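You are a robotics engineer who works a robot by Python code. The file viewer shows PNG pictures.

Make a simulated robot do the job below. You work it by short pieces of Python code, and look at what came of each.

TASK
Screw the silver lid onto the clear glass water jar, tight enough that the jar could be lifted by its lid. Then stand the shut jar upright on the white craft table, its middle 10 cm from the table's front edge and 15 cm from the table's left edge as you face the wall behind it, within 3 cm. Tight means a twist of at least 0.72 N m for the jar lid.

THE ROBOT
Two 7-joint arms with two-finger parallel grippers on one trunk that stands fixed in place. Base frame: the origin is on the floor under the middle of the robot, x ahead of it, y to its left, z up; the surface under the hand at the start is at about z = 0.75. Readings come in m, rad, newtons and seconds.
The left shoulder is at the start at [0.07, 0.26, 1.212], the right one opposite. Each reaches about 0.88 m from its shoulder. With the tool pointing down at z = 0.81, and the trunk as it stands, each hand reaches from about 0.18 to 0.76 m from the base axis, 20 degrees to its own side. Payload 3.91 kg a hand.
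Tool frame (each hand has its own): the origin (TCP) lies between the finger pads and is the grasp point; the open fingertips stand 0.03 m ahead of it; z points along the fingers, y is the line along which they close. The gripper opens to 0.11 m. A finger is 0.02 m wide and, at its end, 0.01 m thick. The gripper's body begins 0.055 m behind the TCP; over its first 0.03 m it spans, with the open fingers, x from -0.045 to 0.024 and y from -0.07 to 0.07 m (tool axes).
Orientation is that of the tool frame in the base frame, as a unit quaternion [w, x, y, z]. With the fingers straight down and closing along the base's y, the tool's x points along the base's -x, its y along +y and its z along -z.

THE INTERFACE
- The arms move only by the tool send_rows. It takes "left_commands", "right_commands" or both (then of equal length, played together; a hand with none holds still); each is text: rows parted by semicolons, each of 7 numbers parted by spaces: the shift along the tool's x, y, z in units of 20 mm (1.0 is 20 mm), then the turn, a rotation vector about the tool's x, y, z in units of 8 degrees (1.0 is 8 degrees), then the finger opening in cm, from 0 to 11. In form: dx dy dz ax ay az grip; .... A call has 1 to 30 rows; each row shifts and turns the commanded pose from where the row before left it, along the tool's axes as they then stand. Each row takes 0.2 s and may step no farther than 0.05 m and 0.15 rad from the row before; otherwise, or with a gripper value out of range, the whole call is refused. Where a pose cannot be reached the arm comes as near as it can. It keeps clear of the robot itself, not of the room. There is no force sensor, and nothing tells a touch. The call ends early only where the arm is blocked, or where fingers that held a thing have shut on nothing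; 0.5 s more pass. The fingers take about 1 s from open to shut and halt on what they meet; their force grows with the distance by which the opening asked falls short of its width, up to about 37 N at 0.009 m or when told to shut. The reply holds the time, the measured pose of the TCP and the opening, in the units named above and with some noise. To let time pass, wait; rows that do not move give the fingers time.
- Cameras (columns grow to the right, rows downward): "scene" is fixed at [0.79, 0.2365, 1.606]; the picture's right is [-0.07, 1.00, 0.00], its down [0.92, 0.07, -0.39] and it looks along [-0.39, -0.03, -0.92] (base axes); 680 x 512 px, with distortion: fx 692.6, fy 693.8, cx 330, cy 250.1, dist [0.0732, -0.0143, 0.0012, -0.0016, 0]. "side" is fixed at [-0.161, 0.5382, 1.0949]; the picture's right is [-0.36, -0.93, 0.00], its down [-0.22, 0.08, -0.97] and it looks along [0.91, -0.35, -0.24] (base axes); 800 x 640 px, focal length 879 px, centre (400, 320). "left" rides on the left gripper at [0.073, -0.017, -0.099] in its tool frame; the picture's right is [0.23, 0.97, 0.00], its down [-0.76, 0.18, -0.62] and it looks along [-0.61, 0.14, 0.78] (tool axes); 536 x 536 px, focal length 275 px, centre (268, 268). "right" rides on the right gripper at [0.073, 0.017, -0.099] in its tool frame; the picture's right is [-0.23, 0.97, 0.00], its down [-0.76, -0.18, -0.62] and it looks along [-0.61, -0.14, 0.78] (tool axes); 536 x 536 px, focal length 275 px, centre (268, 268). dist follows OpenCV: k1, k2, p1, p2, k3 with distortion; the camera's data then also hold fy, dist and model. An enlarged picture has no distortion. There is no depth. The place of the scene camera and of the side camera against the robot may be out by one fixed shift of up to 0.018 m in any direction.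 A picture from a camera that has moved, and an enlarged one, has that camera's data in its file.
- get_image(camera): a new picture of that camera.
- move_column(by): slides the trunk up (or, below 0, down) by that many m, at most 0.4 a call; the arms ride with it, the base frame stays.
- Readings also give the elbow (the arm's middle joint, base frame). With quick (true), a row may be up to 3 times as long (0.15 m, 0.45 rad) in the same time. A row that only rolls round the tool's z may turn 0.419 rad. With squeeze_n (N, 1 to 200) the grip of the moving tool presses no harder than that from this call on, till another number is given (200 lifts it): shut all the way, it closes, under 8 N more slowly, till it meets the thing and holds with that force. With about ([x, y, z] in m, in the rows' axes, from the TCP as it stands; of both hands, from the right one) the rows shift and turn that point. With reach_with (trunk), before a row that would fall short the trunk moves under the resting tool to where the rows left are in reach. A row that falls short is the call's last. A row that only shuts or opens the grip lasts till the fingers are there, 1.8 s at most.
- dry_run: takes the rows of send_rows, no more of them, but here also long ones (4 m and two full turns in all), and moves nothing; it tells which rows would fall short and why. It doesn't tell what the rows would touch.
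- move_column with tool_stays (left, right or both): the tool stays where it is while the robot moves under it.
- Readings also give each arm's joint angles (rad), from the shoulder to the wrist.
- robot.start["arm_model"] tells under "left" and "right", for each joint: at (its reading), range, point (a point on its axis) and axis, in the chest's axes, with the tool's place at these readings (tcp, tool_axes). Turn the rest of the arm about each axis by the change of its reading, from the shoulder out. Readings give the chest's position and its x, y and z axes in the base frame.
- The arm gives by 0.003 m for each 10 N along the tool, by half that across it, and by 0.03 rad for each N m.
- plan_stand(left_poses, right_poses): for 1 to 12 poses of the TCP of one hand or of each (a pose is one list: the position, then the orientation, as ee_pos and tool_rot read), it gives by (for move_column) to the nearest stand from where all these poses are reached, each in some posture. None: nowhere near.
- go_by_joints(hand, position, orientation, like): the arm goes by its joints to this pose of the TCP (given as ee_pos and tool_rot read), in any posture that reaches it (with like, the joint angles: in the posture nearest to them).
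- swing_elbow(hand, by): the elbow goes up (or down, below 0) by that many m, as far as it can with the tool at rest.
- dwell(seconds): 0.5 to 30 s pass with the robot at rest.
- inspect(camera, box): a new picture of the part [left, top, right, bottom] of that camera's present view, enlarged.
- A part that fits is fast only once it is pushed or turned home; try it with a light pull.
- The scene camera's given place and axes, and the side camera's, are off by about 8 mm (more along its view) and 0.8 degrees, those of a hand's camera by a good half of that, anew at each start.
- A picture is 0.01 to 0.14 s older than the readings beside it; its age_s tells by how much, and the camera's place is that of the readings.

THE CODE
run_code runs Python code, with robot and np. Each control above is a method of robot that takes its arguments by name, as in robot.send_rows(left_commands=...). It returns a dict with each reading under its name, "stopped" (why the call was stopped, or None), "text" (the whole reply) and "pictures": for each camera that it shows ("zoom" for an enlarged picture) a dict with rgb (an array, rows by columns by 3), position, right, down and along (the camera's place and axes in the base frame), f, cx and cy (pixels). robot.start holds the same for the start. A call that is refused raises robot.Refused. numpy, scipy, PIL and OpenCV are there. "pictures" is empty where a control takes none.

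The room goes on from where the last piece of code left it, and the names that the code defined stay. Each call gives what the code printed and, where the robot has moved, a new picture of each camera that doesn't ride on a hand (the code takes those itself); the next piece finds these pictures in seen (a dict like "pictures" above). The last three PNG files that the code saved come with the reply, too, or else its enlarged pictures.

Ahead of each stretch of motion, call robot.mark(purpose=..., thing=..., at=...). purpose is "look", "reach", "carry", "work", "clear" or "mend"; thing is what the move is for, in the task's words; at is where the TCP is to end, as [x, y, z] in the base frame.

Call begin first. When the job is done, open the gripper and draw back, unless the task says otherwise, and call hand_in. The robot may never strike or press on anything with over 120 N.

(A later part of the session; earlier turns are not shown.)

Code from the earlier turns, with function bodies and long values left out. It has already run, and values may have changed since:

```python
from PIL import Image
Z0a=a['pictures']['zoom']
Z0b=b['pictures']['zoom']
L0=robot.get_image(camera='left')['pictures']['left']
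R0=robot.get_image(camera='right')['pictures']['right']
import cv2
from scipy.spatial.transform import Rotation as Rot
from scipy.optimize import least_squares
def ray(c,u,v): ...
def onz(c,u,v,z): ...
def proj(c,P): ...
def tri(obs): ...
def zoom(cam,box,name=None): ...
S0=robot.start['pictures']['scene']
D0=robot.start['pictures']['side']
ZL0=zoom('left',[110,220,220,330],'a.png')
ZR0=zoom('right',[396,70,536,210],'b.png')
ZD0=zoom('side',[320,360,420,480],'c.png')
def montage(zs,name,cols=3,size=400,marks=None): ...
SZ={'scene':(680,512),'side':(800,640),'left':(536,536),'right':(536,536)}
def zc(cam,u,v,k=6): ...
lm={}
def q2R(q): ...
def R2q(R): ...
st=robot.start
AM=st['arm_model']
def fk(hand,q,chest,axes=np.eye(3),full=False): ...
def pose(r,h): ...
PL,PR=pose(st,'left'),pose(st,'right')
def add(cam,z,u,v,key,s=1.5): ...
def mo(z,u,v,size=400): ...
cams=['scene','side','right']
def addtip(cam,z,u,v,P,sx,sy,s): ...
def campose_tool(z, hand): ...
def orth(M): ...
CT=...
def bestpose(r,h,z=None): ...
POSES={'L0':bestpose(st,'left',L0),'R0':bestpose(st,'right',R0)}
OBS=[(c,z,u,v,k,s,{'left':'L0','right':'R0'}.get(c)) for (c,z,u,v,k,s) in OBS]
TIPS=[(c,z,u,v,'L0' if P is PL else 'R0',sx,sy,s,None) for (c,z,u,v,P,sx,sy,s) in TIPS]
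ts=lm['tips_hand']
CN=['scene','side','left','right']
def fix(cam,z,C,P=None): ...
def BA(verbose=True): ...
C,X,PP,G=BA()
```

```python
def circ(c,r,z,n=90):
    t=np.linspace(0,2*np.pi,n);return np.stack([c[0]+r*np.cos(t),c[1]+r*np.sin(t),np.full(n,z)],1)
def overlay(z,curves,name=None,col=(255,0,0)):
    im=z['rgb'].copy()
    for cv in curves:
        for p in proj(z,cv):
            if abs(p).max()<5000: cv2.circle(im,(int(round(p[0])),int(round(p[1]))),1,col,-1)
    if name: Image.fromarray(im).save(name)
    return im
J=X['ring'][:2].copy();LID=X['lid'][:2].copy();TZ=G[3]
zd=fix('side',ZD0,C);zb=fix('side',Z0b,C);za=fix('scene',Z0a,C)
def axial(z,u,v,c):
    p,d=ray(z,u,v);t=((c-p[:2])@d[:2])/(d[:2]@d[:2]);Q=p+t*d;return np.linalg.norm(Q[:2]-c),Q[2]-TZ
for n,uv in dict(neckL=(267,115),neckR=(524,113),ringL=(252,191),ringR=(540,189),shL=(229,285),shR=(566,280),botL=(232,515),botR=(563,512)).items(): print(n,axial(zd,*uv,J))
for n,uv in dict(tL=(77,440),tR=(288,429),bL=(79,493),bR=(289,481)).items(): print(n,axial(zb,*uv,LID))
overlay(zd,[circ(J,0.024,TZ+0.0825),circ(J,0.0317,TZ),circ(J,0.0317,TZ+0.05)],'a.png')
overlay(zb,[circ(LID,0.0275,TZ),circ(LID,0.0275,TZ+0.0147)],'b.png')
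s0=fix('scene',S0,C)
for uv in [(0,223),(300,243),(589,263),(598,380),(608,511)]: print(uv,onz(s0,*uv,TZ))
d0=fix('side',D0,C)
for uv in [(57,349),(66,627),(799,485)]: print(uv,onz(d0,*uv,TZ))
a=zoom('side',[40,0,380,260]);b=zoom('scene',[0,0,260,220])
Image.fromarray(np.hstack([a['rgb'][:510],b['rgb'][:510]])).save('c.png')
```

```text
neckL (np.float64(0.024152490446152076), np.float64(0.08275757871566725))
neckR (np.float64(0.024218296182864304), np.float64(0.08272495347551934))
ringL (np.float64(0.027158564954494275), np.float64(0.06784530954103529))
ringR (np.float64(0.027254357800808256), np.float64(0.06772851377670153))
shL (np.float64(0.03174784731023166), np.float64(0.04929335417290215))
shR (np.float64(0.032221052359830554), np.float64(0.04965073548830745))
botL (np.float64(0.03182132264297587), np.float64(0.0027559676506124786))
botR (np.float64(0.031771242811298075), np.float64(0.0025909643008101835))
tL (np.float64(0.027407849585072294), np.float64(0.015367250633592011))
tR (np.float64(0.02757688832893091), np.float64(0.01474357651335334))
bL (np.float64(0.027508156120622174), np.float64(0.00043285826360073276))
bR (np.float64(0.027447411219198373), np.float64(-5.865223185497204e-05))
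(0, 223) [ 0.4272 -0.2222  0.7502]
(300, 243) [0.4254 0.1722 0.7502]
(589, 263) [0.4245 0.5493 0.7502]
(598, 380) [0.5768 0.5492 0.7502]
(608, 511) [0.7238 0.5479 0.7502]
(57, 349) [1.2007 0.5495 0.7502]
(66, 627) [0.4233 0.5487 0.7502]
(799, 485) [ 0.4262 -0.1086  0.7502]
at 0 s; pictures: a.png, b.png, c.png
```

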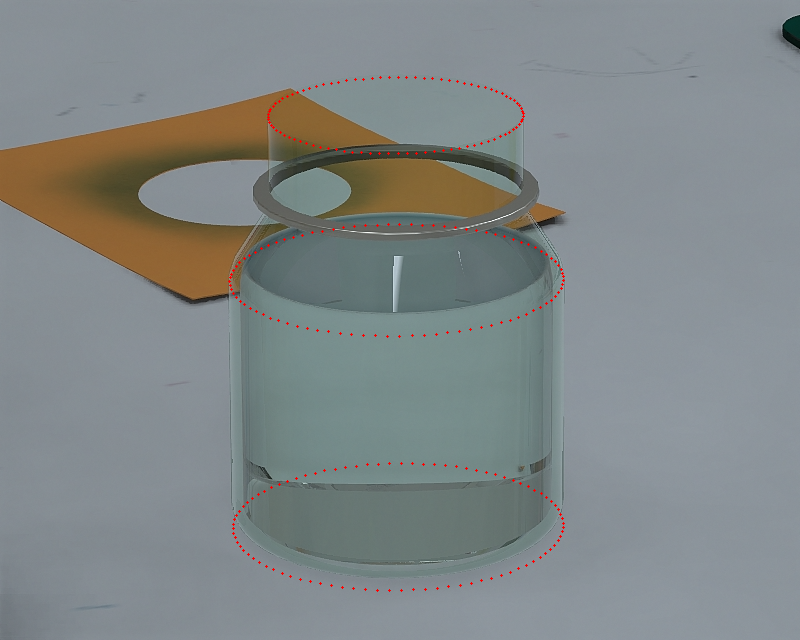

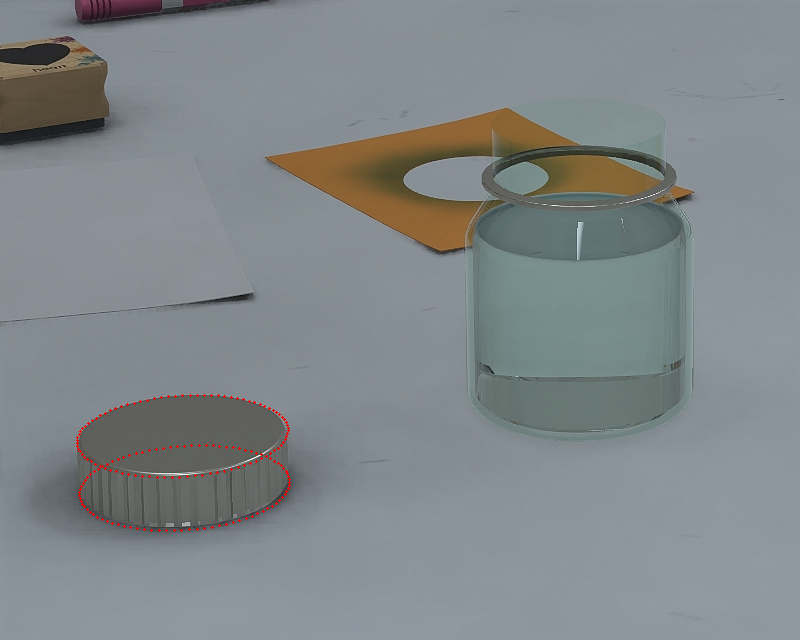

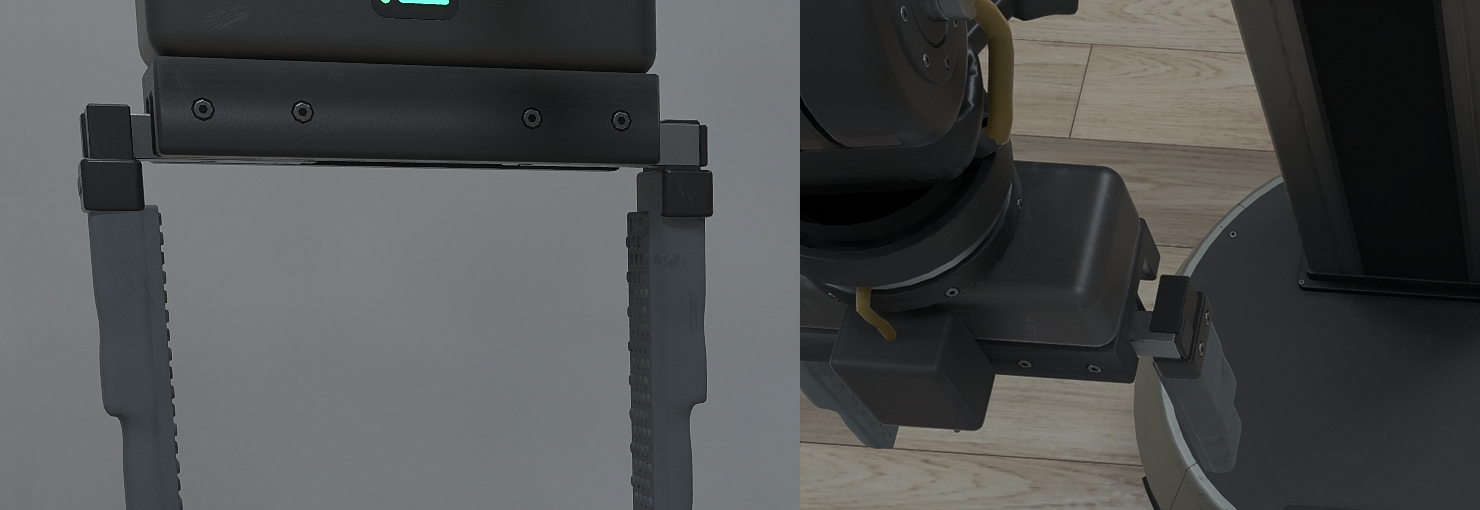

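```python
GOAL=np.array([0.4248+0.10,0.549-0.15])
def Rdown(yaw): return Rot.from_euler('z',yaw,degrees=True).as_matrix()@np.diag([-1.,1,-1])
def Rside(az,tilt):
    a,t=np.radians([az,tilt]);z=np.array([np.cos(a)*np.cos(t),np.sin(a)*np.cos(t),-np.sin(t)])
    x=np.array([np.cos(a)*np.sin(t),np.sin(a)*np.sin(t),np.cos(t)]);return np.stack([x,np.cross(z,x),z],1)
def ik(hand,p,R,chest,q0,w=0.002):
    rg=np.array(AM[hand]['range']);q0=np.clip(q0,rg[:,0]+1e-3,rg[:,1]-1e-3)
    def f(q):
        P,Rt=fk(hand,q,chest);return np.concatenate([(P-p),0.3*Rot.from_matrix(Rt@R.T).as_rotvec(),w*(q-q0)])
    s=least_squares(f,q0,bounds=(rg[:,0],rg[:,1]));return s.x,np.linalg.norm(s.fun[:6])
for az in (45,60,75):
    Rr=Rside(az,22);pr=np.array([*J,TZ+0.03])-0.012*Rr[:,2]
    lp=[[*LID,TZ+0.0325,*R2q(Rdown(0))],[*J,TZ+0.13,*R2q(Rdown(0))],[*J,TZ+0.1,*R2q(Rdown(-150))],[*GOAL,TZ+0.1,*R2q(Rdown(-270))]]
    r=robot.plan_stand(left_poses=[[float(v) for v in p] for p in lp],right_poses=[[float(v) for v in [*pr,*R2q(Rr)]]])
    print(az,r['text'])
    for dz in (0,-0.05,-0.1,-0.15,-0.2):
        ch=np.array([0,0.0007,1.2112+dz])
        q,e=ik('right',pr,Rr,ch,np.array([1.6,-0.18,-2.2,1.0,-0.8,0.0,0]))
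        print('  ',dz,q,round(e,4),fk('right',q,ch,full=True)[2][3])
for dz in (0,-0.05,-0.1,-0.15,-0.2):
    ch=np.array([0,0.0007,1.2112+dz])
    for p in ([*LID,TZ+0.0325],[*J,TZ+0.1],[*GOAL,TZ+0.1]):
        q,e=ik('left',np.array(p),Rdown(0),ch,np.array(st['left_joint angles']))
        print('L',dz,q,round(e,4),fk('left',q,ch,full=True)[2][3])
```

```text
45 by: -0.3
   0 [ 1.0711 -0.4014 -2.3263  0.5672  0.2128 -0.3182 -1.2555] 0.0002 [ 0.3576 -0.091   1.03  ]
   -0.05 [ 1.3155 -0.4014 -2.4918  0.8528  0.1527 -0.4872 -0.9627] 0.0 [ 0.3935 -0.0945  1.0514]
   -0.1 [ 1.49   -0.4014 -2.4978  1.0292  0.0898 -0.5496 -0.8301] 0.0 [ 0.4077 -0.0947  1.0591]
   -0.15 [ 1.6417 -0.3998 -2.4749  1.1542  0.0268 -0.5682 -0.7236] 0.0 [ 0.4117 -0.0947  1.0612]
   -0.2 [ 1.7815 -0.3973 -2.4452  1.244  -0.0311 -0.556  -0.6259] 0.0 [ 0.4084 -0.0949  1.0595]
60 by: -0.3
   0 [ 1.0099 -0.4014 -2.2705  0.3382  0.2782  0.1249 -1.4011] 0.0005 [ 0.3463 -0.0899  1.0141]
   -0.05 [ 1.2865 -0.3633 -2.5656  0.723   0.3517 -0.1584 -1.0585] 0.0 [ 0.3962 -0.1094  1.0389]
   -0.1 [ 1.4596 -0.3466 -2.5656  0.9281  0.3311 -0.2466 -0.9872] 0.0 [ 0.4149 -0.1152  1.0467]
   -0.15 [ 1.6002 -0.3269 -2.5256  1.0687  0.2932 -0.2816 -0.9418] 0.0 [ 0.4229 -0.1212  1.0464]
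   -0.2 [ 1.7081 -0.2884 -2.435   1.1704  0.2254 -0.2796 -0.9366] 0.0 [ 0.4267 -0.1327  1.0369]
75 by: -0.3
   0 [ 0.9945 -0.4014 -1.8512  0.206   0.0089  0.5362 -1.926 ] 0.0174 [ 0.3474 -0.0844  1.0207]
   -0.05 [ 1.1153 -0.3754 -2.3078  0.3212  0.3308  0.4327 -1.3638] 0.0002 [ 0.3692 -0.0996  0.9915]
   -0.1 [ 1.3472 -0.3137 -2.494   0.6663  0.4346  0.1974 -1.1454] 0.0 [ 0.4096 -0.1251  1.0087]
   -0.15 [ 1.4934 -0.27   -2.4383  0.8604  0.3869  0.1339 -1.1434] 0.0 [ 0.4262 -0.1394  1.01  ]
   -0.2 [ 1.6087 -0.2328 -2.3694  0.9856  0.327   0.1126 -1.1366] 0.0 [ 0.4335 -0.1513  1.0029]
L 0 [1.7185 0.0208 2.5656 1.4191 0.6201 0.1807 3.002 ] 0.0887 [0.4474 0.2855 1.2413]
L 0 [ 1.8771 -0.1668  2.5656  1.6179  0.6984  0.1203  3.002 ] 0.1306 [0.4361 0.2146 1.3   ]
L 0 [1.8942 0.0146 2.5656 1.7121 0.5692 0.1847 3.002 ] 0.0216 [0.4365 0.2832 1.3069]
L -0.05 [1.8234 0.009  2.5656 1.4807 0.6124 0.2437 3.002 ] 0.0797 [0.4425 0.281  1.2308]
L -0.05 [ 1.9806 -0.1805  2.5656  1.6676  0.698   0.1864  3.002 ] 0.1264 [0.4243 0.2094 1.2871]
L -0.05 [2.0121 0.0012 2.5656 1.7619 0.5484 0.2665 3.002 ] 0.0144 [0.423  0.2781 1.2995]
L -0.1 [ 1.9276 -0.0021  2.5656  1.5296  0.6023  0.3147  3.002 ] 0.0727 [0.4334 0.2768 1.2192]
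L -0.1 [ 2.0825 -0.1922  2.5656  1.7032  0.6949  0.261   3.002 ] 0.124 [0.4091 0.205  1.2722]
L -0.1 [ 2.1288 -0.0096  2.5656  1.795   0.5291  0.3589  3.002 ] 0.0094 [0.4046 0.274  1.2898]
L -0.15 [ 2.0301 -0.0119  2.5656  1.5647  0.5911  0.3932  3.002 ] 0.0679 [0.4206 0.2731 1.2059]
L -0.15 [ 2.1818 -0.2018  2.5656  1.7243  0.6898  0.3431  3.002 ] 0.1236 [0.3911 0.2014 1.2547]
L -0.15 [ 2.2423 -0.0175  2.5656  1.8105  0.5124  0.4612  3.002 ] 0.0064 [0.3823 0.271  1.2766]
L -0.2 [ 2.1296 -0.0202  2.5656  1.5857  0.5796  0.4784  3.002 ] 0.0651 [0.4046 0.27   1.1901]
L -0.2 [ 2.2768 -0.2091  2.5656  1.7307  0.6829  0.4315  3.002 ] 0.1251 [0.3709 0.1987 1.234 ]
L -0.2 [ 2.3506 -0.0223  2.5656  1.8083  0.4991  0.5716  3.002 ] 0.0056 [0.3573 0.2692 1.2591]
at 0 s; pictures: scene, side
```

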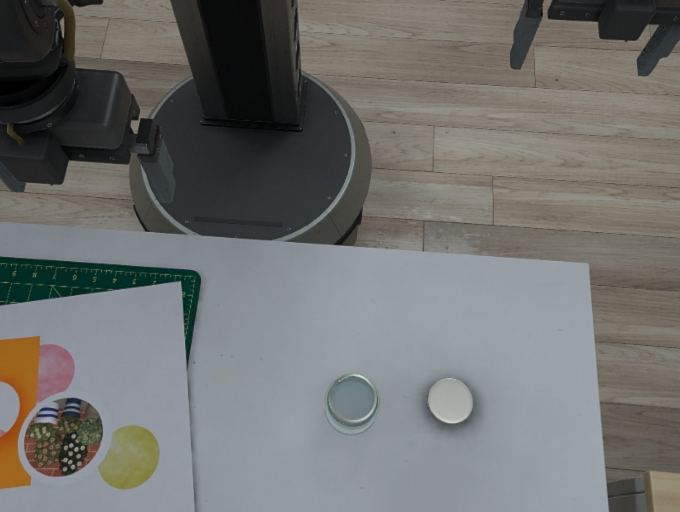

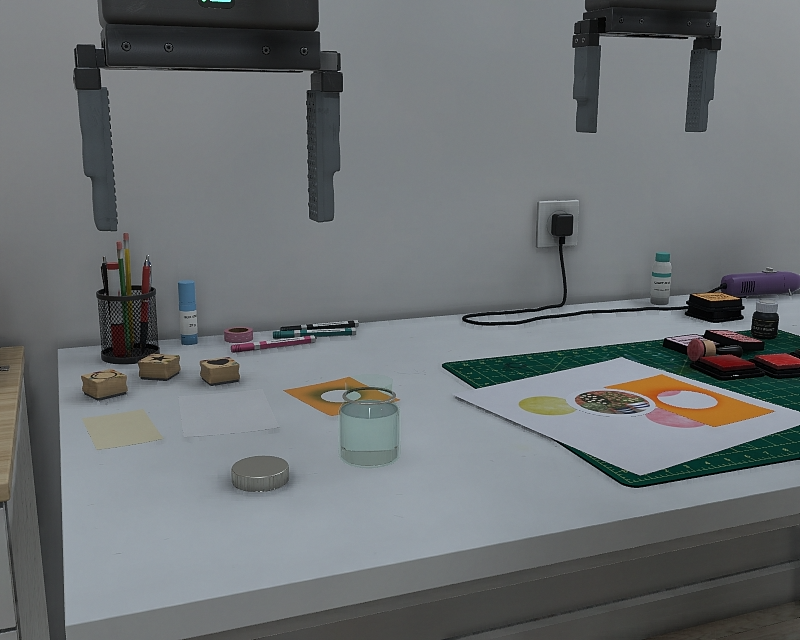

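```python
from scipy.spatial.transform import Slerp
def rows(path,p0,R0):
    out=[]
    for p,R,g in path:
        d=R0.T@(p-p0)/0.02;a=Rot.from_matrix(R0.T@R).as_rotvec()/np.radians(8)
        out.append(' '.join('%.5f'%v for v in [*d,*a,g*100]));p0,R0=p,R
    return '; '.join(out)
def seg(p0,R0,p1,R1,n,g0,g1=None,ease=False):
    g1=g0 if g1 is None else g1
    rv=Rot.from_matrix(R1@R0.T).as_rotvec();out=[]
    for i in range(1,n+1):
        s=i/n
        if ease: s=0.5*s+0.5*(3*s*s-2*s**3)
        out.append((p0+(p1-p0)*s,Rot.from_rotvec(rv*s).as_matrix()@R0,g0+(g1-g0)*s))
    return out
F=lambda p,R:[float(v) for v in [*p,*R2q(R)]]
for az in (35,45,55):
    Rr=Rside(az,22);pr=np.array([*J,TZ+0.03])-0.012*Rr[:,2]
    print(az,robot.plan_stand(right_poses=[F(pr,Rr)])['text'])
    print(Rot.from_matrix(Rr@PR[1].T).as_rotvec())
    print(robot.dry_run(right_commands=rows(seg(PR[0],PR[1],pr,Rr,25,0.11),PR[0],PR[1]))['text'])
for yaw in (0,-30,-60,-90):
    p=np.array([*J,TZ+0.11])
    print(yaw,robot.plan_stand(left_poses=[F(p,Rdown(yaw))])['text'])
    pl=np.array([*LID,TZ+0.0325])
    print(robot.dry_run(left_commands=rows(seg(PL[0],PL[1],pl,Rdown(yaw),15,0.11)+seg(pl,Rdown(yaw),p,Rdown(yaw),5,0.11),PL[0],PL[1]))['text'])
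for dz in (-0.1,-0.2,-0.3):
    ch=np.array([0,0.0007,1.2112+dz])
    for p in ([*LID,TZ+0.0325],[*J,TZ+0.1],[*GOAL,TZ+0.1]):
        q,e=ik('left',np.array(p),Rdown(-70),ch,np.array(st['left_joint angles']))
        print('L',dz,q,round(e,4),fk('left',q,ch,full=True)[2][3])
```

```text
35 by: -0.3
[ 1.4516  0.4617 -2.154 ]
right hand would fall short: row 25 (row 25: the arm would meet the robot's body; short by 0.008 m and 0.052 rad; the last pose is in reach with the trunk moved by -0.1 m; with reach_with the robot looks for a place from which the rows are in reach)
45 by: -0.3
[ 1.3585  0.5667 -2.0164]
every row is in reach
55 by: -0.3
[ 1.2634  0.6617 -1.8758]
every row is in reach
0 by: -0.1
left hand would fall short: row 9, 10, 11, 12, 13, 14, 15, 16, 17, 18, 19, 20 (row 9: joint 3, 7 at its end (1 is at the shoulder); short by 0.006 m and 0.0 rad; another posture of the arm reaches the last pose; with reach_with the robot looks for a place from which the rows are in reach)
-30 by: -0.1
left hand would fall short: row 19, 20 (row 19: joint 3, 7 at its end (1 is at the shoulder); short by 0.015 m and 0.0 rad; another posture of the arm reaches the last pose; with reach_with the robot looks for a place from which the rows are in reach)
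-60 by: -0.1
every row is in reach
-90 by: -0.1
every row is in reach
L -0.1 [ 1.6594 -0.1677  2.066   1.1732  1.1546  0.2617  2.4516] 0.0 [0.4472 0.2245 1.1302]
L -0.1 [ 1.7995 -0.3709  2.1141  1.2034  1.2124  0.3606  2.6511] 0.0 [0.4263 0.1483 1.1779]
L -0.1 [ 1.7729 -0.2708  1.8922  1.6911  1.2835  0.1619  2.0786] 0.0 [0.4366 0.1878 1.1766]
L -0.2 [ 1.8367 -0.1853  2.0259  1.2397  1.2696  0.3769  2.439 ] 0.0 [0.4371 0.2184 1.0974]
L -0.2 [ 1.9792 -0.3461  2.1337  1.1868  1.3299  0.5089  2.6973] 0.0001 [0.4112 0.157  1.1411]
L -0.2 [ 1.9548 -0.2775  1.8243  1.6966  1.3812  0.3479  2.0855] 0.0 [0.4177 0.1859 1.1436]
L -0.3 [ 2.017  -0.1523  2.0467  1.1903  1.368   0.5562  2.5025] 0.0001 [0.417  0.2305 1.0618]
L -0.3 [ 2.175  -0.2348  2.3253  1.0679  1.3664  0.7886  2.8047] 0.0001 [0.389  0.1947 1.106 ]
L -0.3 [ 2.1507 -0.247   1.8197  1.5946  1.4661  0.5581  2.1847] 0.0 [0.387  0.1973 1.1101]
at 0 s; pictures: scene, side
```

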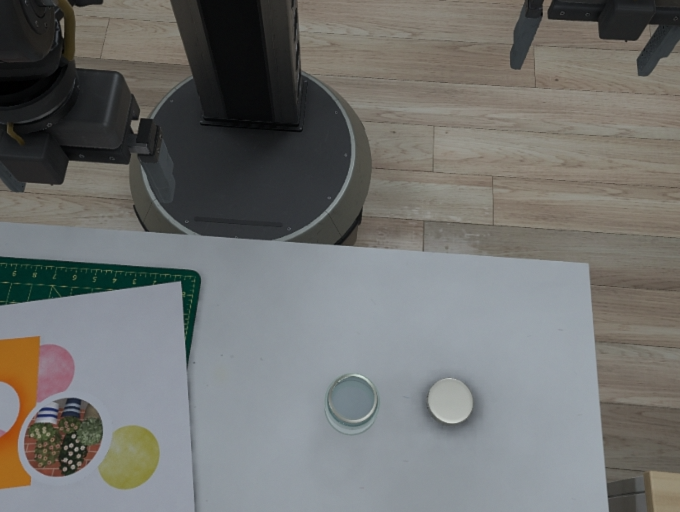

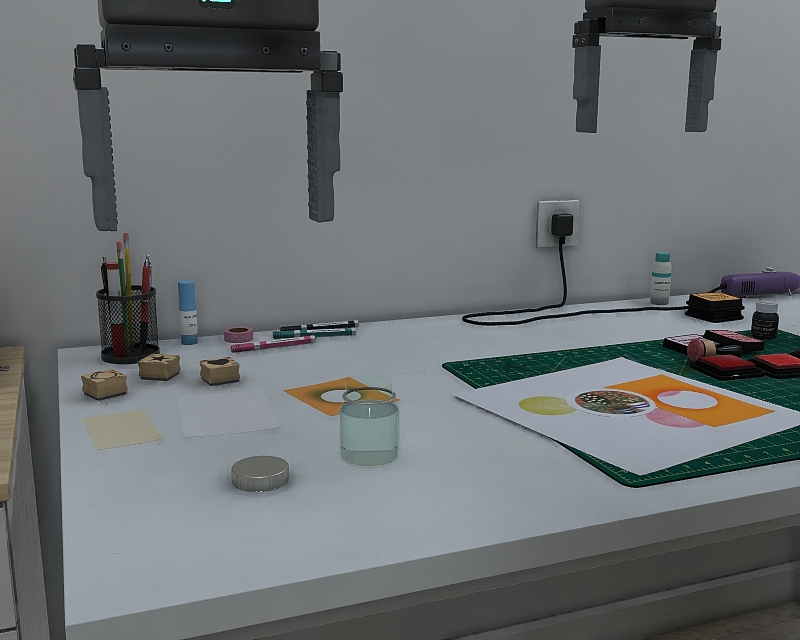

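```python
AZ,TILT,YAW=55,22,-60
Rr=Rside(AZ,TILT);Rl=Rdown(YAW)
robot.mark(purpose='reach',thing='silver lid and glass water jar',at=[0.337,0.446,0.914])
r=robot.move_column(by=-0.15);print(r['text'])
CMD={h:(bestpose(r,h)[0],bestpose(r,h)[1]) for h in('left','right')}
print(CMD)
hd=np.array([np.cos(np.radians(AZ)),np.sin(np.radians(AZ)),0])
pr=np.array([*J,TZ+0.03])-0.012*Rr[:,2]
pr_pre=pr-0.075*hd+[0,0,0.025]
pl=np.array([*LID,TZ+0.0325]);pl_pre=pl+[0,0,0.045]
pathL=seg(*CMD['left'],pl_pre,Rl,22,0.11,0.08,ease=True)
pathR=seg(*CMD['right'],pr_pre,Rr,22,0.11,0.095,ease=True)
print(robot.dry_run(left_commands=rows(pathL+seg(pl_pre,Rl,pl,Rl,4,0.08),*CMD['left']),right_commands=rows(pathR+seg(pr_pre,Rr,pr,Rr,4,0.095),*CMD['right']))['text'])
box=np.array([[x,y,z] for x in(-0.045,0.024) for y in(-0.07,0.07) for z in(-0.055,-0.13)]+[[x,y,0.03] for x in(-.01,.01) for y in(-.066,.066)]+[[0.095,y,-0.099] for y in(-.04,.04)])
for p,R,g in pathR[1::2]:
    B=p+box@R.T;print(p,round(B[:,2].min()-TZ,3),round(np.linalg.norm(B[:,:2]-J,axis=1).min(),3),p-0.19*R[:,2])
```

```text
t: 2.4
left_ee_pos: [0.3363, 0.4477, 0.915]
left_tool_rot: [0.001, 0.001, 1.0, 0.0]
left_opening: 0.1103
left_joint angles: [2.046, -0.182, 1.618, 2.36, 1.257, 0.353, 2.487]
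left_elbow: [0.4069, 0.2215, 1.2343]
right_ee_pos: [0.5271, 0.0237, 0.9602]
right_tool_rot: [0.0, -0.001, 1.0, 0.001]
right_opening: 0.1099
right_joint angles: [2.306, -0.183, -2.26, 1.452, -0.796, 0.805, -3.007]
right_elbow: [0.3551, -0.1665, 1.295]
trunk travel left (down, up): [-0.572, 0.368]
chest position: [0.0004, 0.0006, 1.0617]
chest axes: [[1.0, 0.0, -0.0001], [0.0, 1.0, -0.0002], [0.0001, 0.0002, 1.0]]
{'left': (array([0.3368, 0.4472, 0.9144]), array([[-1.    ,  0.0022,  0.0015],
       [ 0.0022,  1.    , -0.0004],
       [-0.0015, -0.0004, -1.    ]])), 'right': (array([0.5273, 0.0233, 0.9602]), array([[-1.    ,  0.0002,  0.0008],
       [ 0.0002,  1.    ,  0.0014],
       [-0.0008,  0.0014, -1.    ]]))}
every row is in reach
[0.5306 0.0324 0.9516] 0.166 0.168 [0.5369 0.0181 1.141 ]
[0.5351 0.0447 0.94  ] 0.149 0.161 [0.5475 0.0106 1.1265]
[0.5405 0.0596 0.9259] 0.129 0.144 [0.5561 0.0013 1.1061]
[0.5466 0.0762 0.9102] 0.109 0.125 [ 0.5602 -0.0081  1.0799]
[0.553  0.0939 0.8935] 0.091 0.107 [ 0.5584 -0.0154  1.0488]
[0.5596 0.112  0.8764] 0.075 0.096 [ 0.5504 -0.0181  1.0146]
[0.5661 0.1297 0.8597] 0.063 0.089 [ 0.5376 -0.0147  0.9798]
[0.5721 0.1463 0.8439] 0.053 0.087 [ 0.5223 -0.0052  0.9471]
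[0.5775 0.1612 0.8299] 0.047 0.087 [0.507  0.0088 0.9188]
[0.582  0.1735 0.8182] 0.042 0.086 [0.4939 0.0245 0.8965]
[0.5853 0.1826 0.8096] 0.038 0.086 [0.4843 0.0383 0.8808]
at 2 s; pictures: scene, side
```

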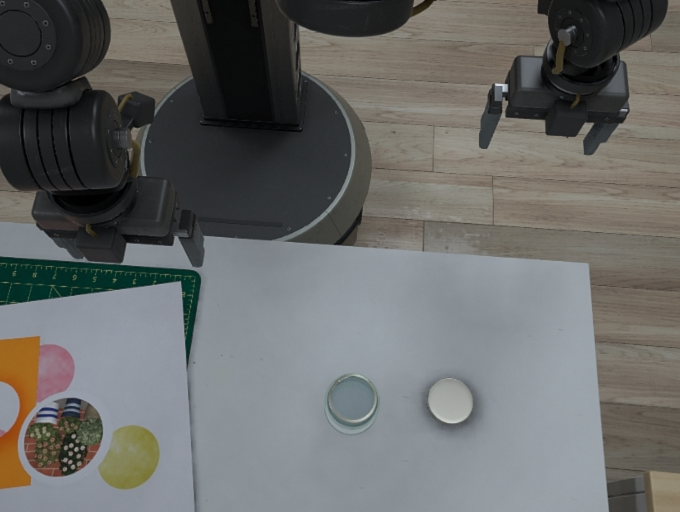

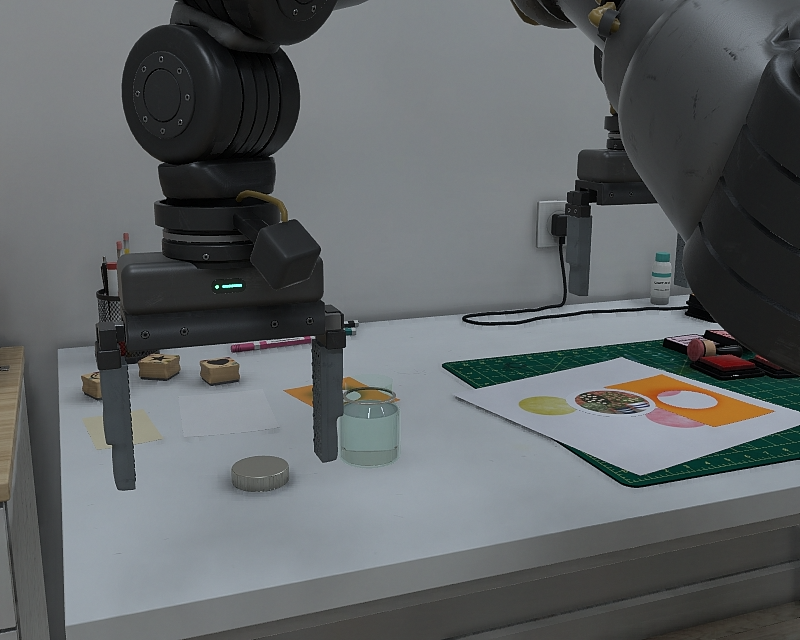

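```python
GRIP={'left':0.11,'right':0.11}
def go(L=None,R=None,**kw):
    a={}
    if L: a['left_commands']=rows(L,*CMD['left'])
    if R: a['right_commands']=rows(R,*CMD['right'])
    r=robot.send_rows(**a,**kw)
    for h,P in(('left',L),('right',R)):
        if P: CMD[h]=(P[-1][0].copy(),P[-1][1].copy());GRIP[h]=P[-1][2]
    report(r);return r
def report(r):
    print('t',r['t'],'stopped',r['stopped'],'chest',r['chest position'])
    for h in('left','right'):
        p,R,o=bestpose(r,h)
        print(h,p,'err mm',(p-CMD[h][0])*1000,'rot',Rot.from_matrix(R@CMD[h][1].T).as_rotvec(),'open',o,'q',r[h+'_joint angles'])
CMD={'left':(np.array([0.3367,0.4463,0.9143]),Rdown(-0.07)),'right':(np.array([0.5267,0.0234,0.9594]),Rdown(0))}
pathL=seg(*CMD['left'],pl_pre,Rl,22,0.11,0.08,ease=True)
pathR=seg(*CMD['right'],pr_pre,Rr,22,0.11,0.095,ease=True)
robot.mark(purpose='reach',thing='silver lid (left hand) and glass water jar (right hand)',at=[float(v) for v in pl_pre])
r1=go(pathL,pathR);print(r1['text'])
L1=robot.get_image(camera='left')['pictures']['left'];R1=robot.get_image(camera='right')['pictures']['right']
def zat(cam,P,half):
    z=robot.get_image(camera=cam)['pictures'][cam];u,v=proj(fix(cam,z,C),P)[0];W,H=SZ[cam];hw=half*W/H
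    l=min(max(u-hw,0),W-2*hw);t=min(max(v-half,0),H-2*half)
    return zoom(cam,[l,t,l+2*hw,t+2*half])
ZL1=zat('left',[*LID,TZ+0.01],70);ZR1=zat('right',[*J,TZ+0.05],90)
jarc=lambda c,dz=0:[circ(c,0.0242,TZ+0.0827+dz),circ(c,0.0272,TZ+0.0675+dz),circ(c,0.032,TZ+0.003+dz)]
a=overlay(fix('left',ZL1,C,bestpose(r1,'left',L1)),[circ(LID,0.0275,TZ+0.015),circ(LID,0.0275,TZ)])
b=overlay(fix('right',ZR1,C,bestpose(r1,'right',R1)),jarc(J))
Image.fromarray(np.vstack([np.hstack([L1['rgb'],R1['rgb']]),np.hstack([a,b])])).save('a.png')
```

```text
t 7.6 stopped None chest [-0.0003, 0.0009, 1.0614]
left [0.6203 0.3695 0.8285] err mm [ 1.3963 -0.1748  0.8137] rot [ 0.0022 -0.0001 -0.0031] open 0.08 q [1.868, -0.168, 2.122, 1.258, 1.176, 0.431, 2.567]
right [0.5841 0.183  0.8092] err mm [-1.1853  0.4251 -0.4286] rot [-0.0009  0.003  -0.0024] open 0.0949 q [1.251, 0.087, -1.665, 1.534, -0.133, -0.553, -1.71]
t: 7.6
left_ee_pos: [0.6206, 0.369, 0.8288]
left_tool_rot: [0.0, 0.501, 0.865, 0.001]
left_opening: 0.08
left_joint angles: [1.868, -0.168, 2.122, 1.258, 1.176, 0.431, 2.567]
left_elbow: [0.4363, 0.2206, 1.1575]
right_ee_pos: [0.5852, 0.1833, 0.8094]
right_tool_rot: [-0.258, 0.737, 0.382, 0.495]
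right_opening: 0.0949
right_joint angles: [1.251, 0.087, -1.665, 1.534, -0.133, -0.553, -1.71]
right_elbow: [0.4301, -0.2643, 0.9382]
left joints allow a turn about the tool's z of: [5.585, -0.698]
right joints allow a turn about the tool's z of: [3.142, -2.094]
trunk travel left (down, up): [-0.572, 0.368]
chest position: [-0.0003, 0.0009, 1.0614]
chest axes: [[1.0, 0.0, -0.0002], [0.0, 1.0, -0.0002], [0.0002, 0.0002, 1.0]]
at 8 s; pictures: scene, side, a.png
```

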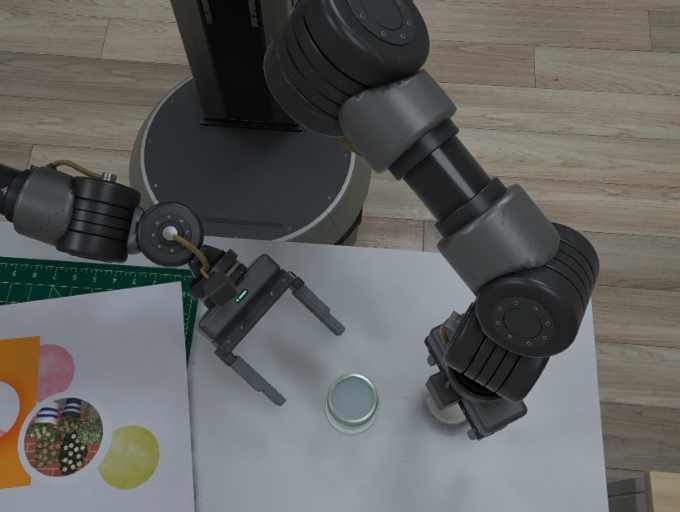

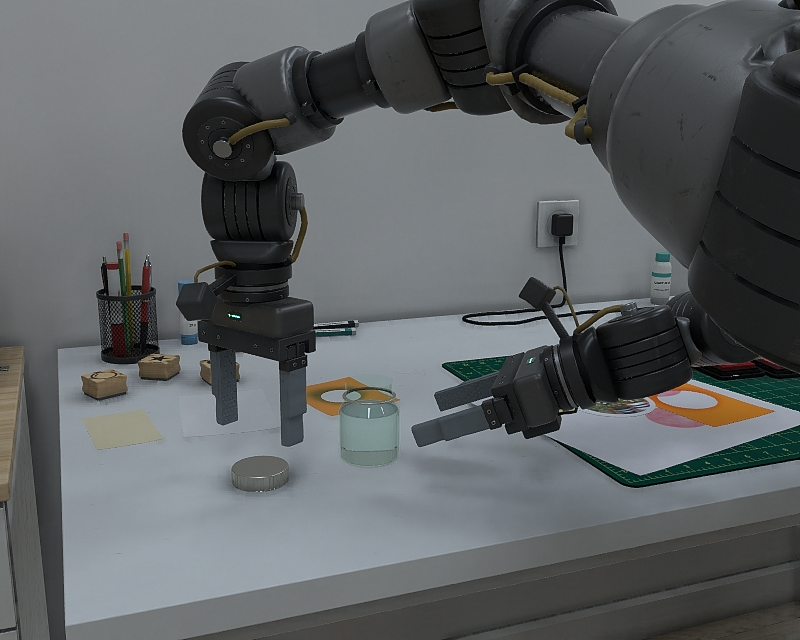

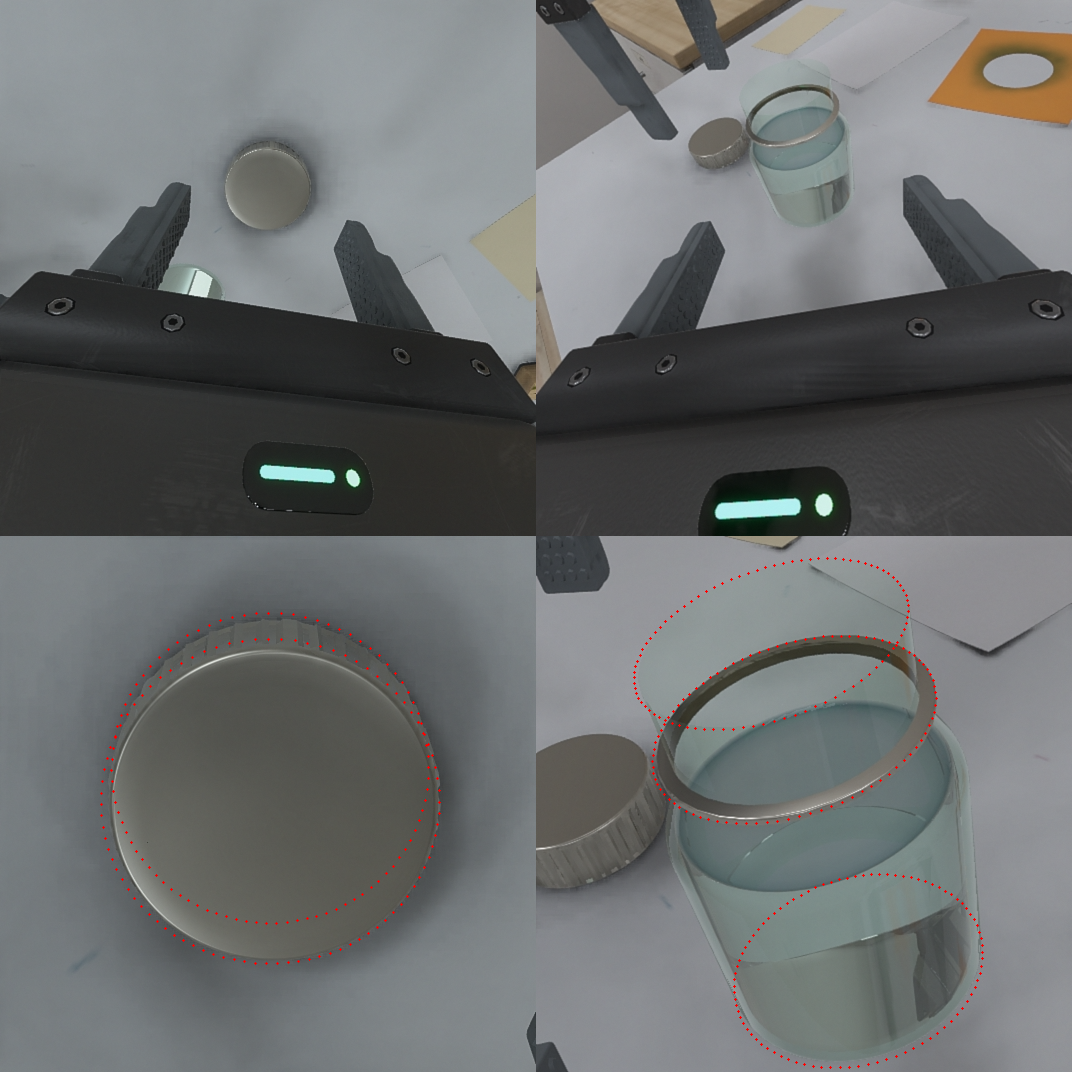

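```python
def tips(P):
    p,R,o=P;return np.array([p+R@[sx*G[0],sy*(o/2+G[1]),G[2]] for sx in(-1,1) for sy in(-1,1)])
PL1=bestpose(r1,'left',L1);PR1=bestpose(r1,'right',R1)
D1a=zc('side',260,450);D1b=zc('side',450,420)
overlay(fix('side',D1a,C),[tips(PL1)],'a.png');overlay(fix('side',D1b,C),[tips(PR1)],'b.png')
print(proj(fix('side',D1a,C),tips(PL1)));print(proj(fix('side',D1b,C),tips(PR1)))
ZR1b=zoom('right',[90,40,230,180])
overlay(fix('right',ZR1b,C,PR1),[tips(PL1),circ(LID,0.0275,TZ+0.015)],'c.png');print(proj(fix('right',ZR1b,C,PR1),tips(PL1)))
```

```text
[[620.5135 262.1613]
 [273.2609 147.8557]
 [529.558  297.6138]
 [181.6417 179.2823]]
[[216.3334 473.2615]
 [338.0985 277.7853]
 [172.1524 362.0728]
 [298.5972 177.0622]]
[[203.8205 354.5546]
 [388.1484 111.7891]
 [129.5404 351.0636]
 [318.6144 115.2816]]
at 8 s; pictures: a.png, b.png, c.png
```

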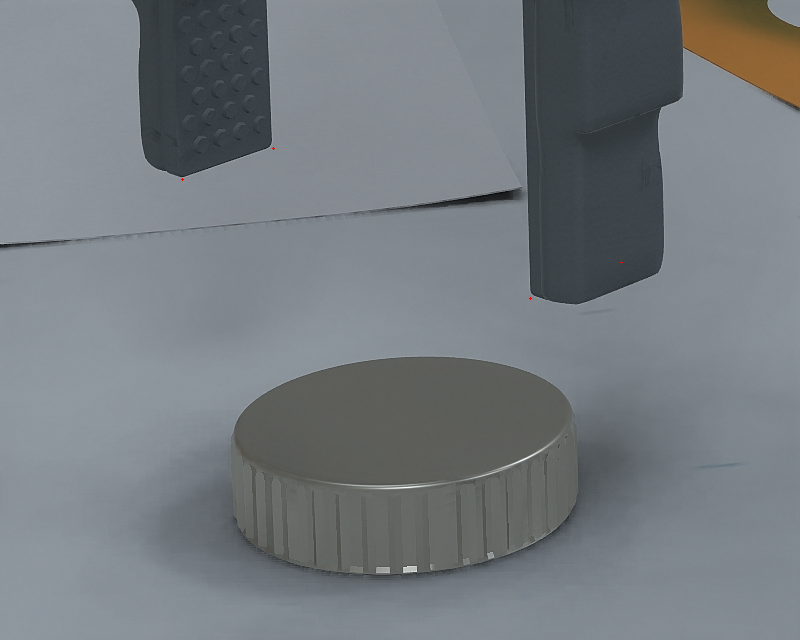

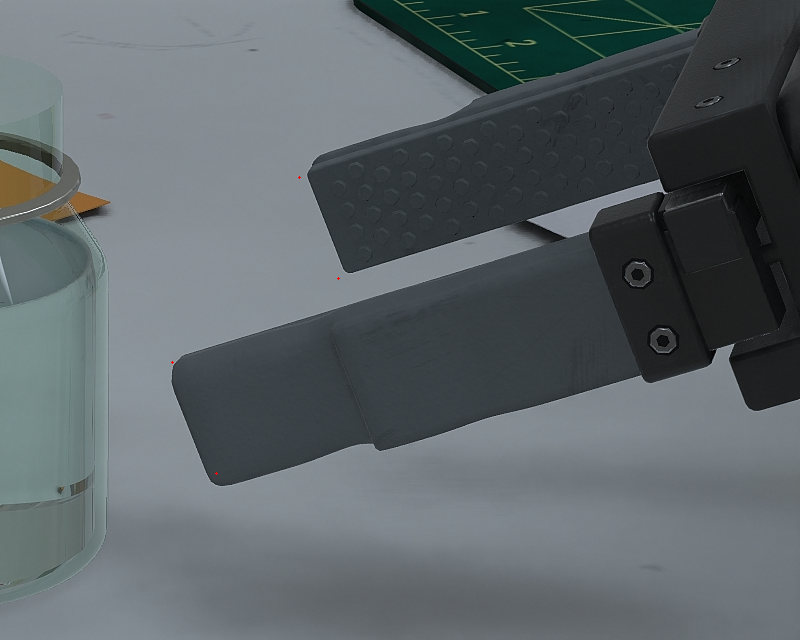

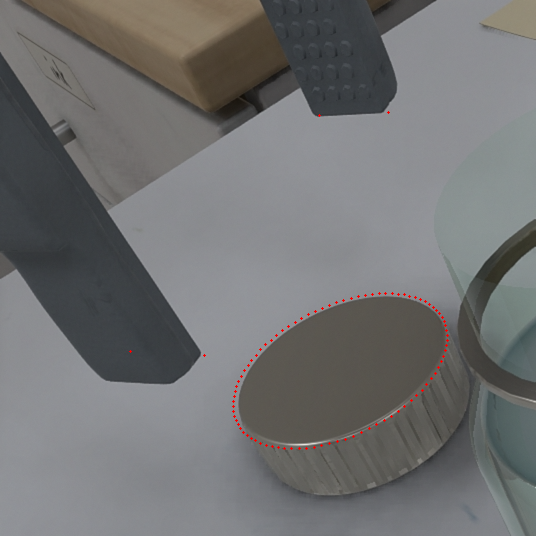

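```python
CMD['left']=(PL1[0].copy(),CMD['left'][1]);CMD['right']=(PR1[0]+[0,-0.0006,0],CMD['right'][1])
LID=np.array([0.6194,0.3698])
pl=np.array([*LID,TZ+0.0322]);pr=np.array([*J,TZ+0.029])-0.013*Rr[:,2]
pathL=seg(*CMD['left'],pl,Rl,6,0.08,0.072,ease=True)
pathR=seg(*CMD['right'],pr,Rr,6,0.095,0.082,ease=True)
pathL+=[(pl,Rl,g) for g in(0.066,0.060,0.055,0.05)]
pathR+=[(pr,Rr,g) for g in(0.075,0.069,0.064,0.059)]
pathL+=[(pl,Rl,0.0)];pathR+=[(pr,Rr,0.0)]
robot.mark(purpose='reach',thing='silver lid (left hand) and glass water jar (right hand)',at=[float(v) for v in pl])
r2=go(pathL,pathR)
L2=robot.get_image(camera='left')['pictures']['left'];R2=robot.get_image(camera='right')['pictures']['right']
ZL2=zat('left',[*LID,TZ+0.01],85);ZR2=zat('right',[*J,TZ+0.06],130)
PL2=bestpose(r2,'left',L2);PR2=bestpose(r2,'right',R2)
a=overlay(fix('left',ZL2,C,PL2),[circ(PL2[0],0.0275,TZ+0.015)])
b=overlay(fix('right',ZR2,C,PR2),jarc(J))
Image.fromarray(np.vstack([np.hstack([L2['rgb'],R2['rgb']]),np.hstack([a,b])])).save('a.png')
ZD2=zoom('side',[210,330,470,530]);overlay(fix('side',ZD2,C),jarc(J),'b.png')
```

```text
t 10.8 stopped None chest [-0.0004, 0.0008, 1.0614]
left [0.6177 0.3703 0.7813] err mm [-1.6746  0.5009 -1.0719] rot [ 0.0001  0.0047 -0.0028] open 0.0525 q [1.787, -0.162, 2.14, 1.246, 1.126, 0.372, 2.557]
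right [0.6292 0.2431 0.7834] err mm [ 1.3807 -0.1759 -0.6029] rot [-0.0019  0.0017  0.0004] open 0.0613 q [1.225, -0.127, -1.672, 1.112, -0.113, -0.346, -1.744]
at 11 s; pictures: scene, side, a.png, b.png
```

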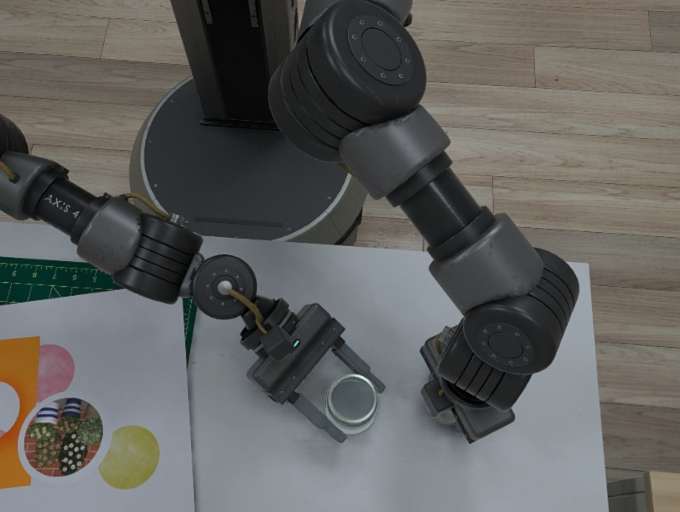

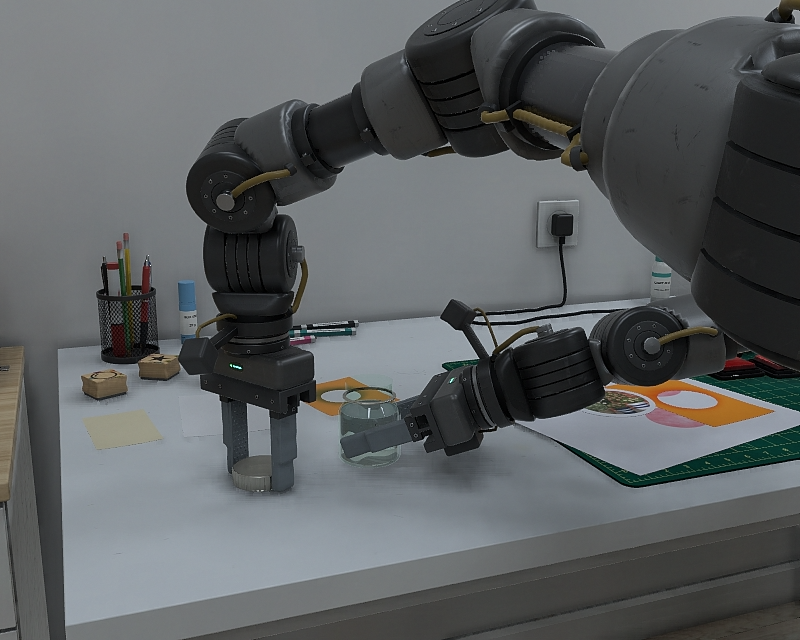

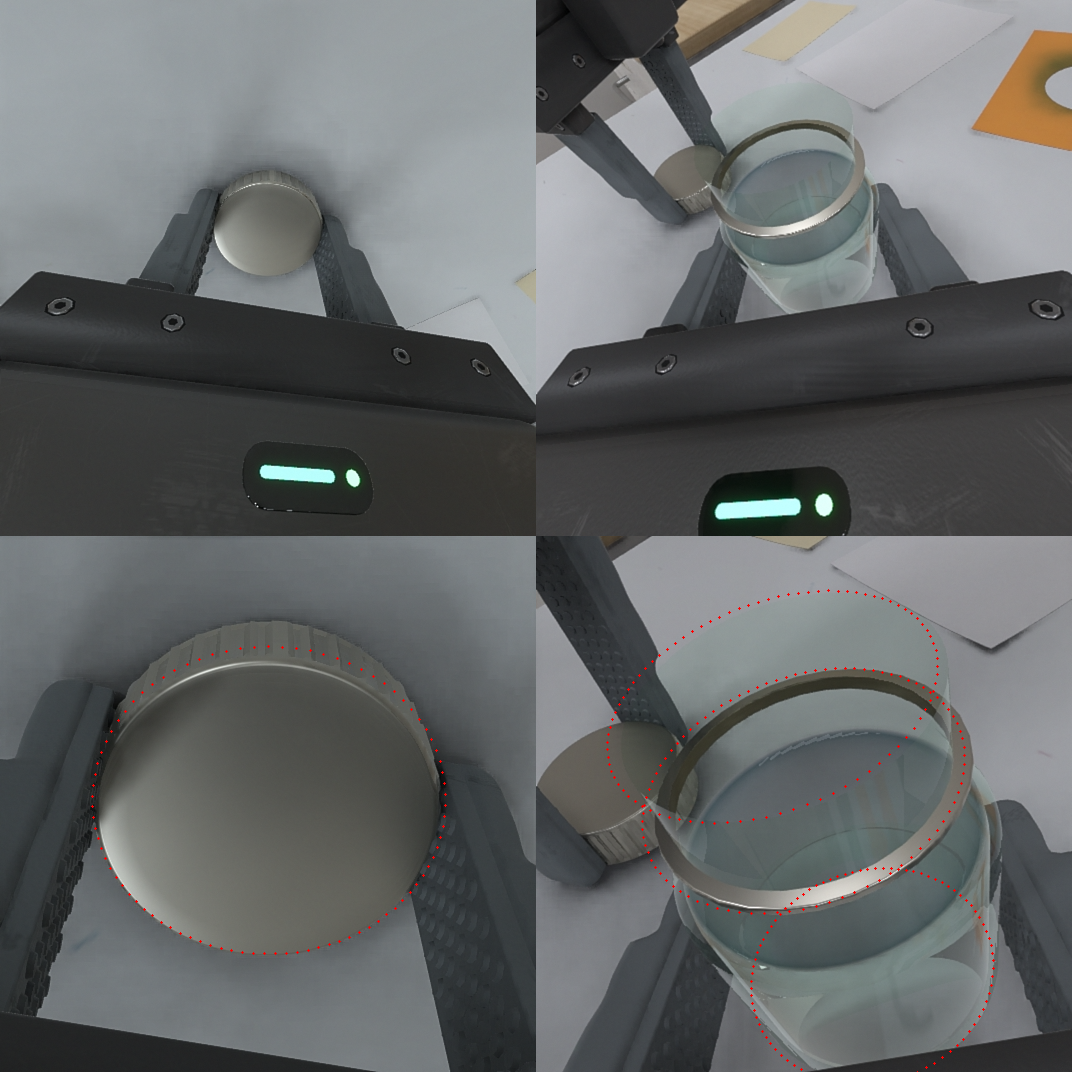

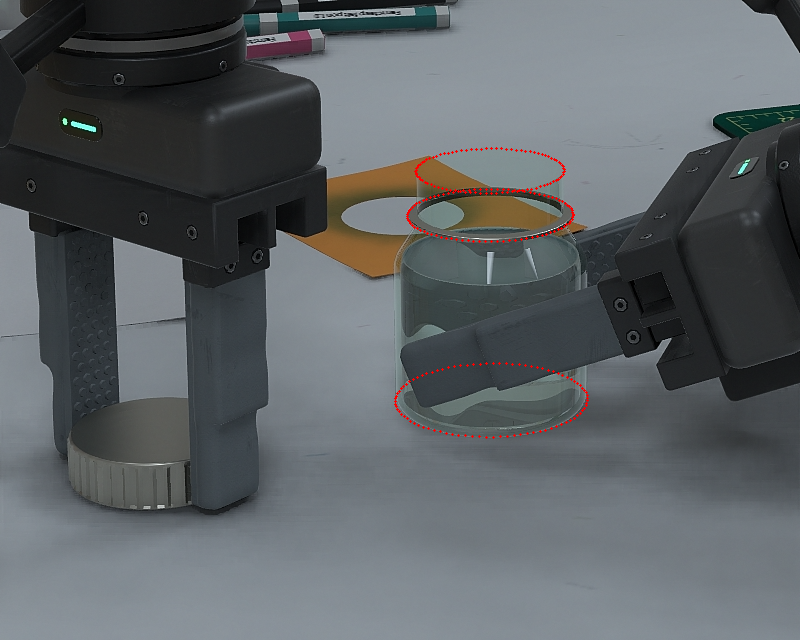

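```python
ZS2=zc('scene',352,400);ZD2b=zc('side',368,415);ZD2c=zc('side',260,465)
overlay(fix('scene',ZS2,C),jarc(J)[1:2],'a.png');overlay(fix('side',ZD2b,C),jarc(J),'b.png')
overlay(fix('side',ZD2c,C),[tips(PL2),circ(X['lid'],0.0275,TZ+0.015)],'c.png')
print(proj(fix('scene',ZS2,C),X['ring']),proj(fix('side',ZD2b,C),X['ring']),proj(fix('side',ZD2c,C),tips(PL2)))
def fitc(z,uv,h):
    P=np.array([onz(z,u,v,h)[:2] for u,v in uv]);A=np.c_[2*P,np.ones(len(P))];s=np.linalg.lstsq(A,(P**2).sum(1),rcond=None)[0]
    return s[:2],np.sqrt(s[2]+s[:2]@s[:2])
c,rad=fitc(fix('left',ZL2,C,PL2),[(268,124),(97,275),(270,416),(441,268)],TZ+0.015)
print(c,rad,PL2[1].T@(np.array([*c,TZ+0.015])-PL2[0]))
print(fitc(fix('right',ZR2,C,PR2),[(315,133),(437,225),(245,373),(119,287)],TZ+0.0675))
```

```text
[[349.4129 246.5727]] [[410.389  207.5048]] [[565.6054 433.4273]
 [337.7204 349.3171]
 [475.557  472.788 ]
 [247.2365 385.7143]]
[0.6185 0.3698] 0.026622947557709015 [-0.0008  0.0003  0.0167]
(array([0.636 , 0.2518]), np.float64(0.026613976616204023))
at 11 s; pictures: a.png, b.png, c.png
```

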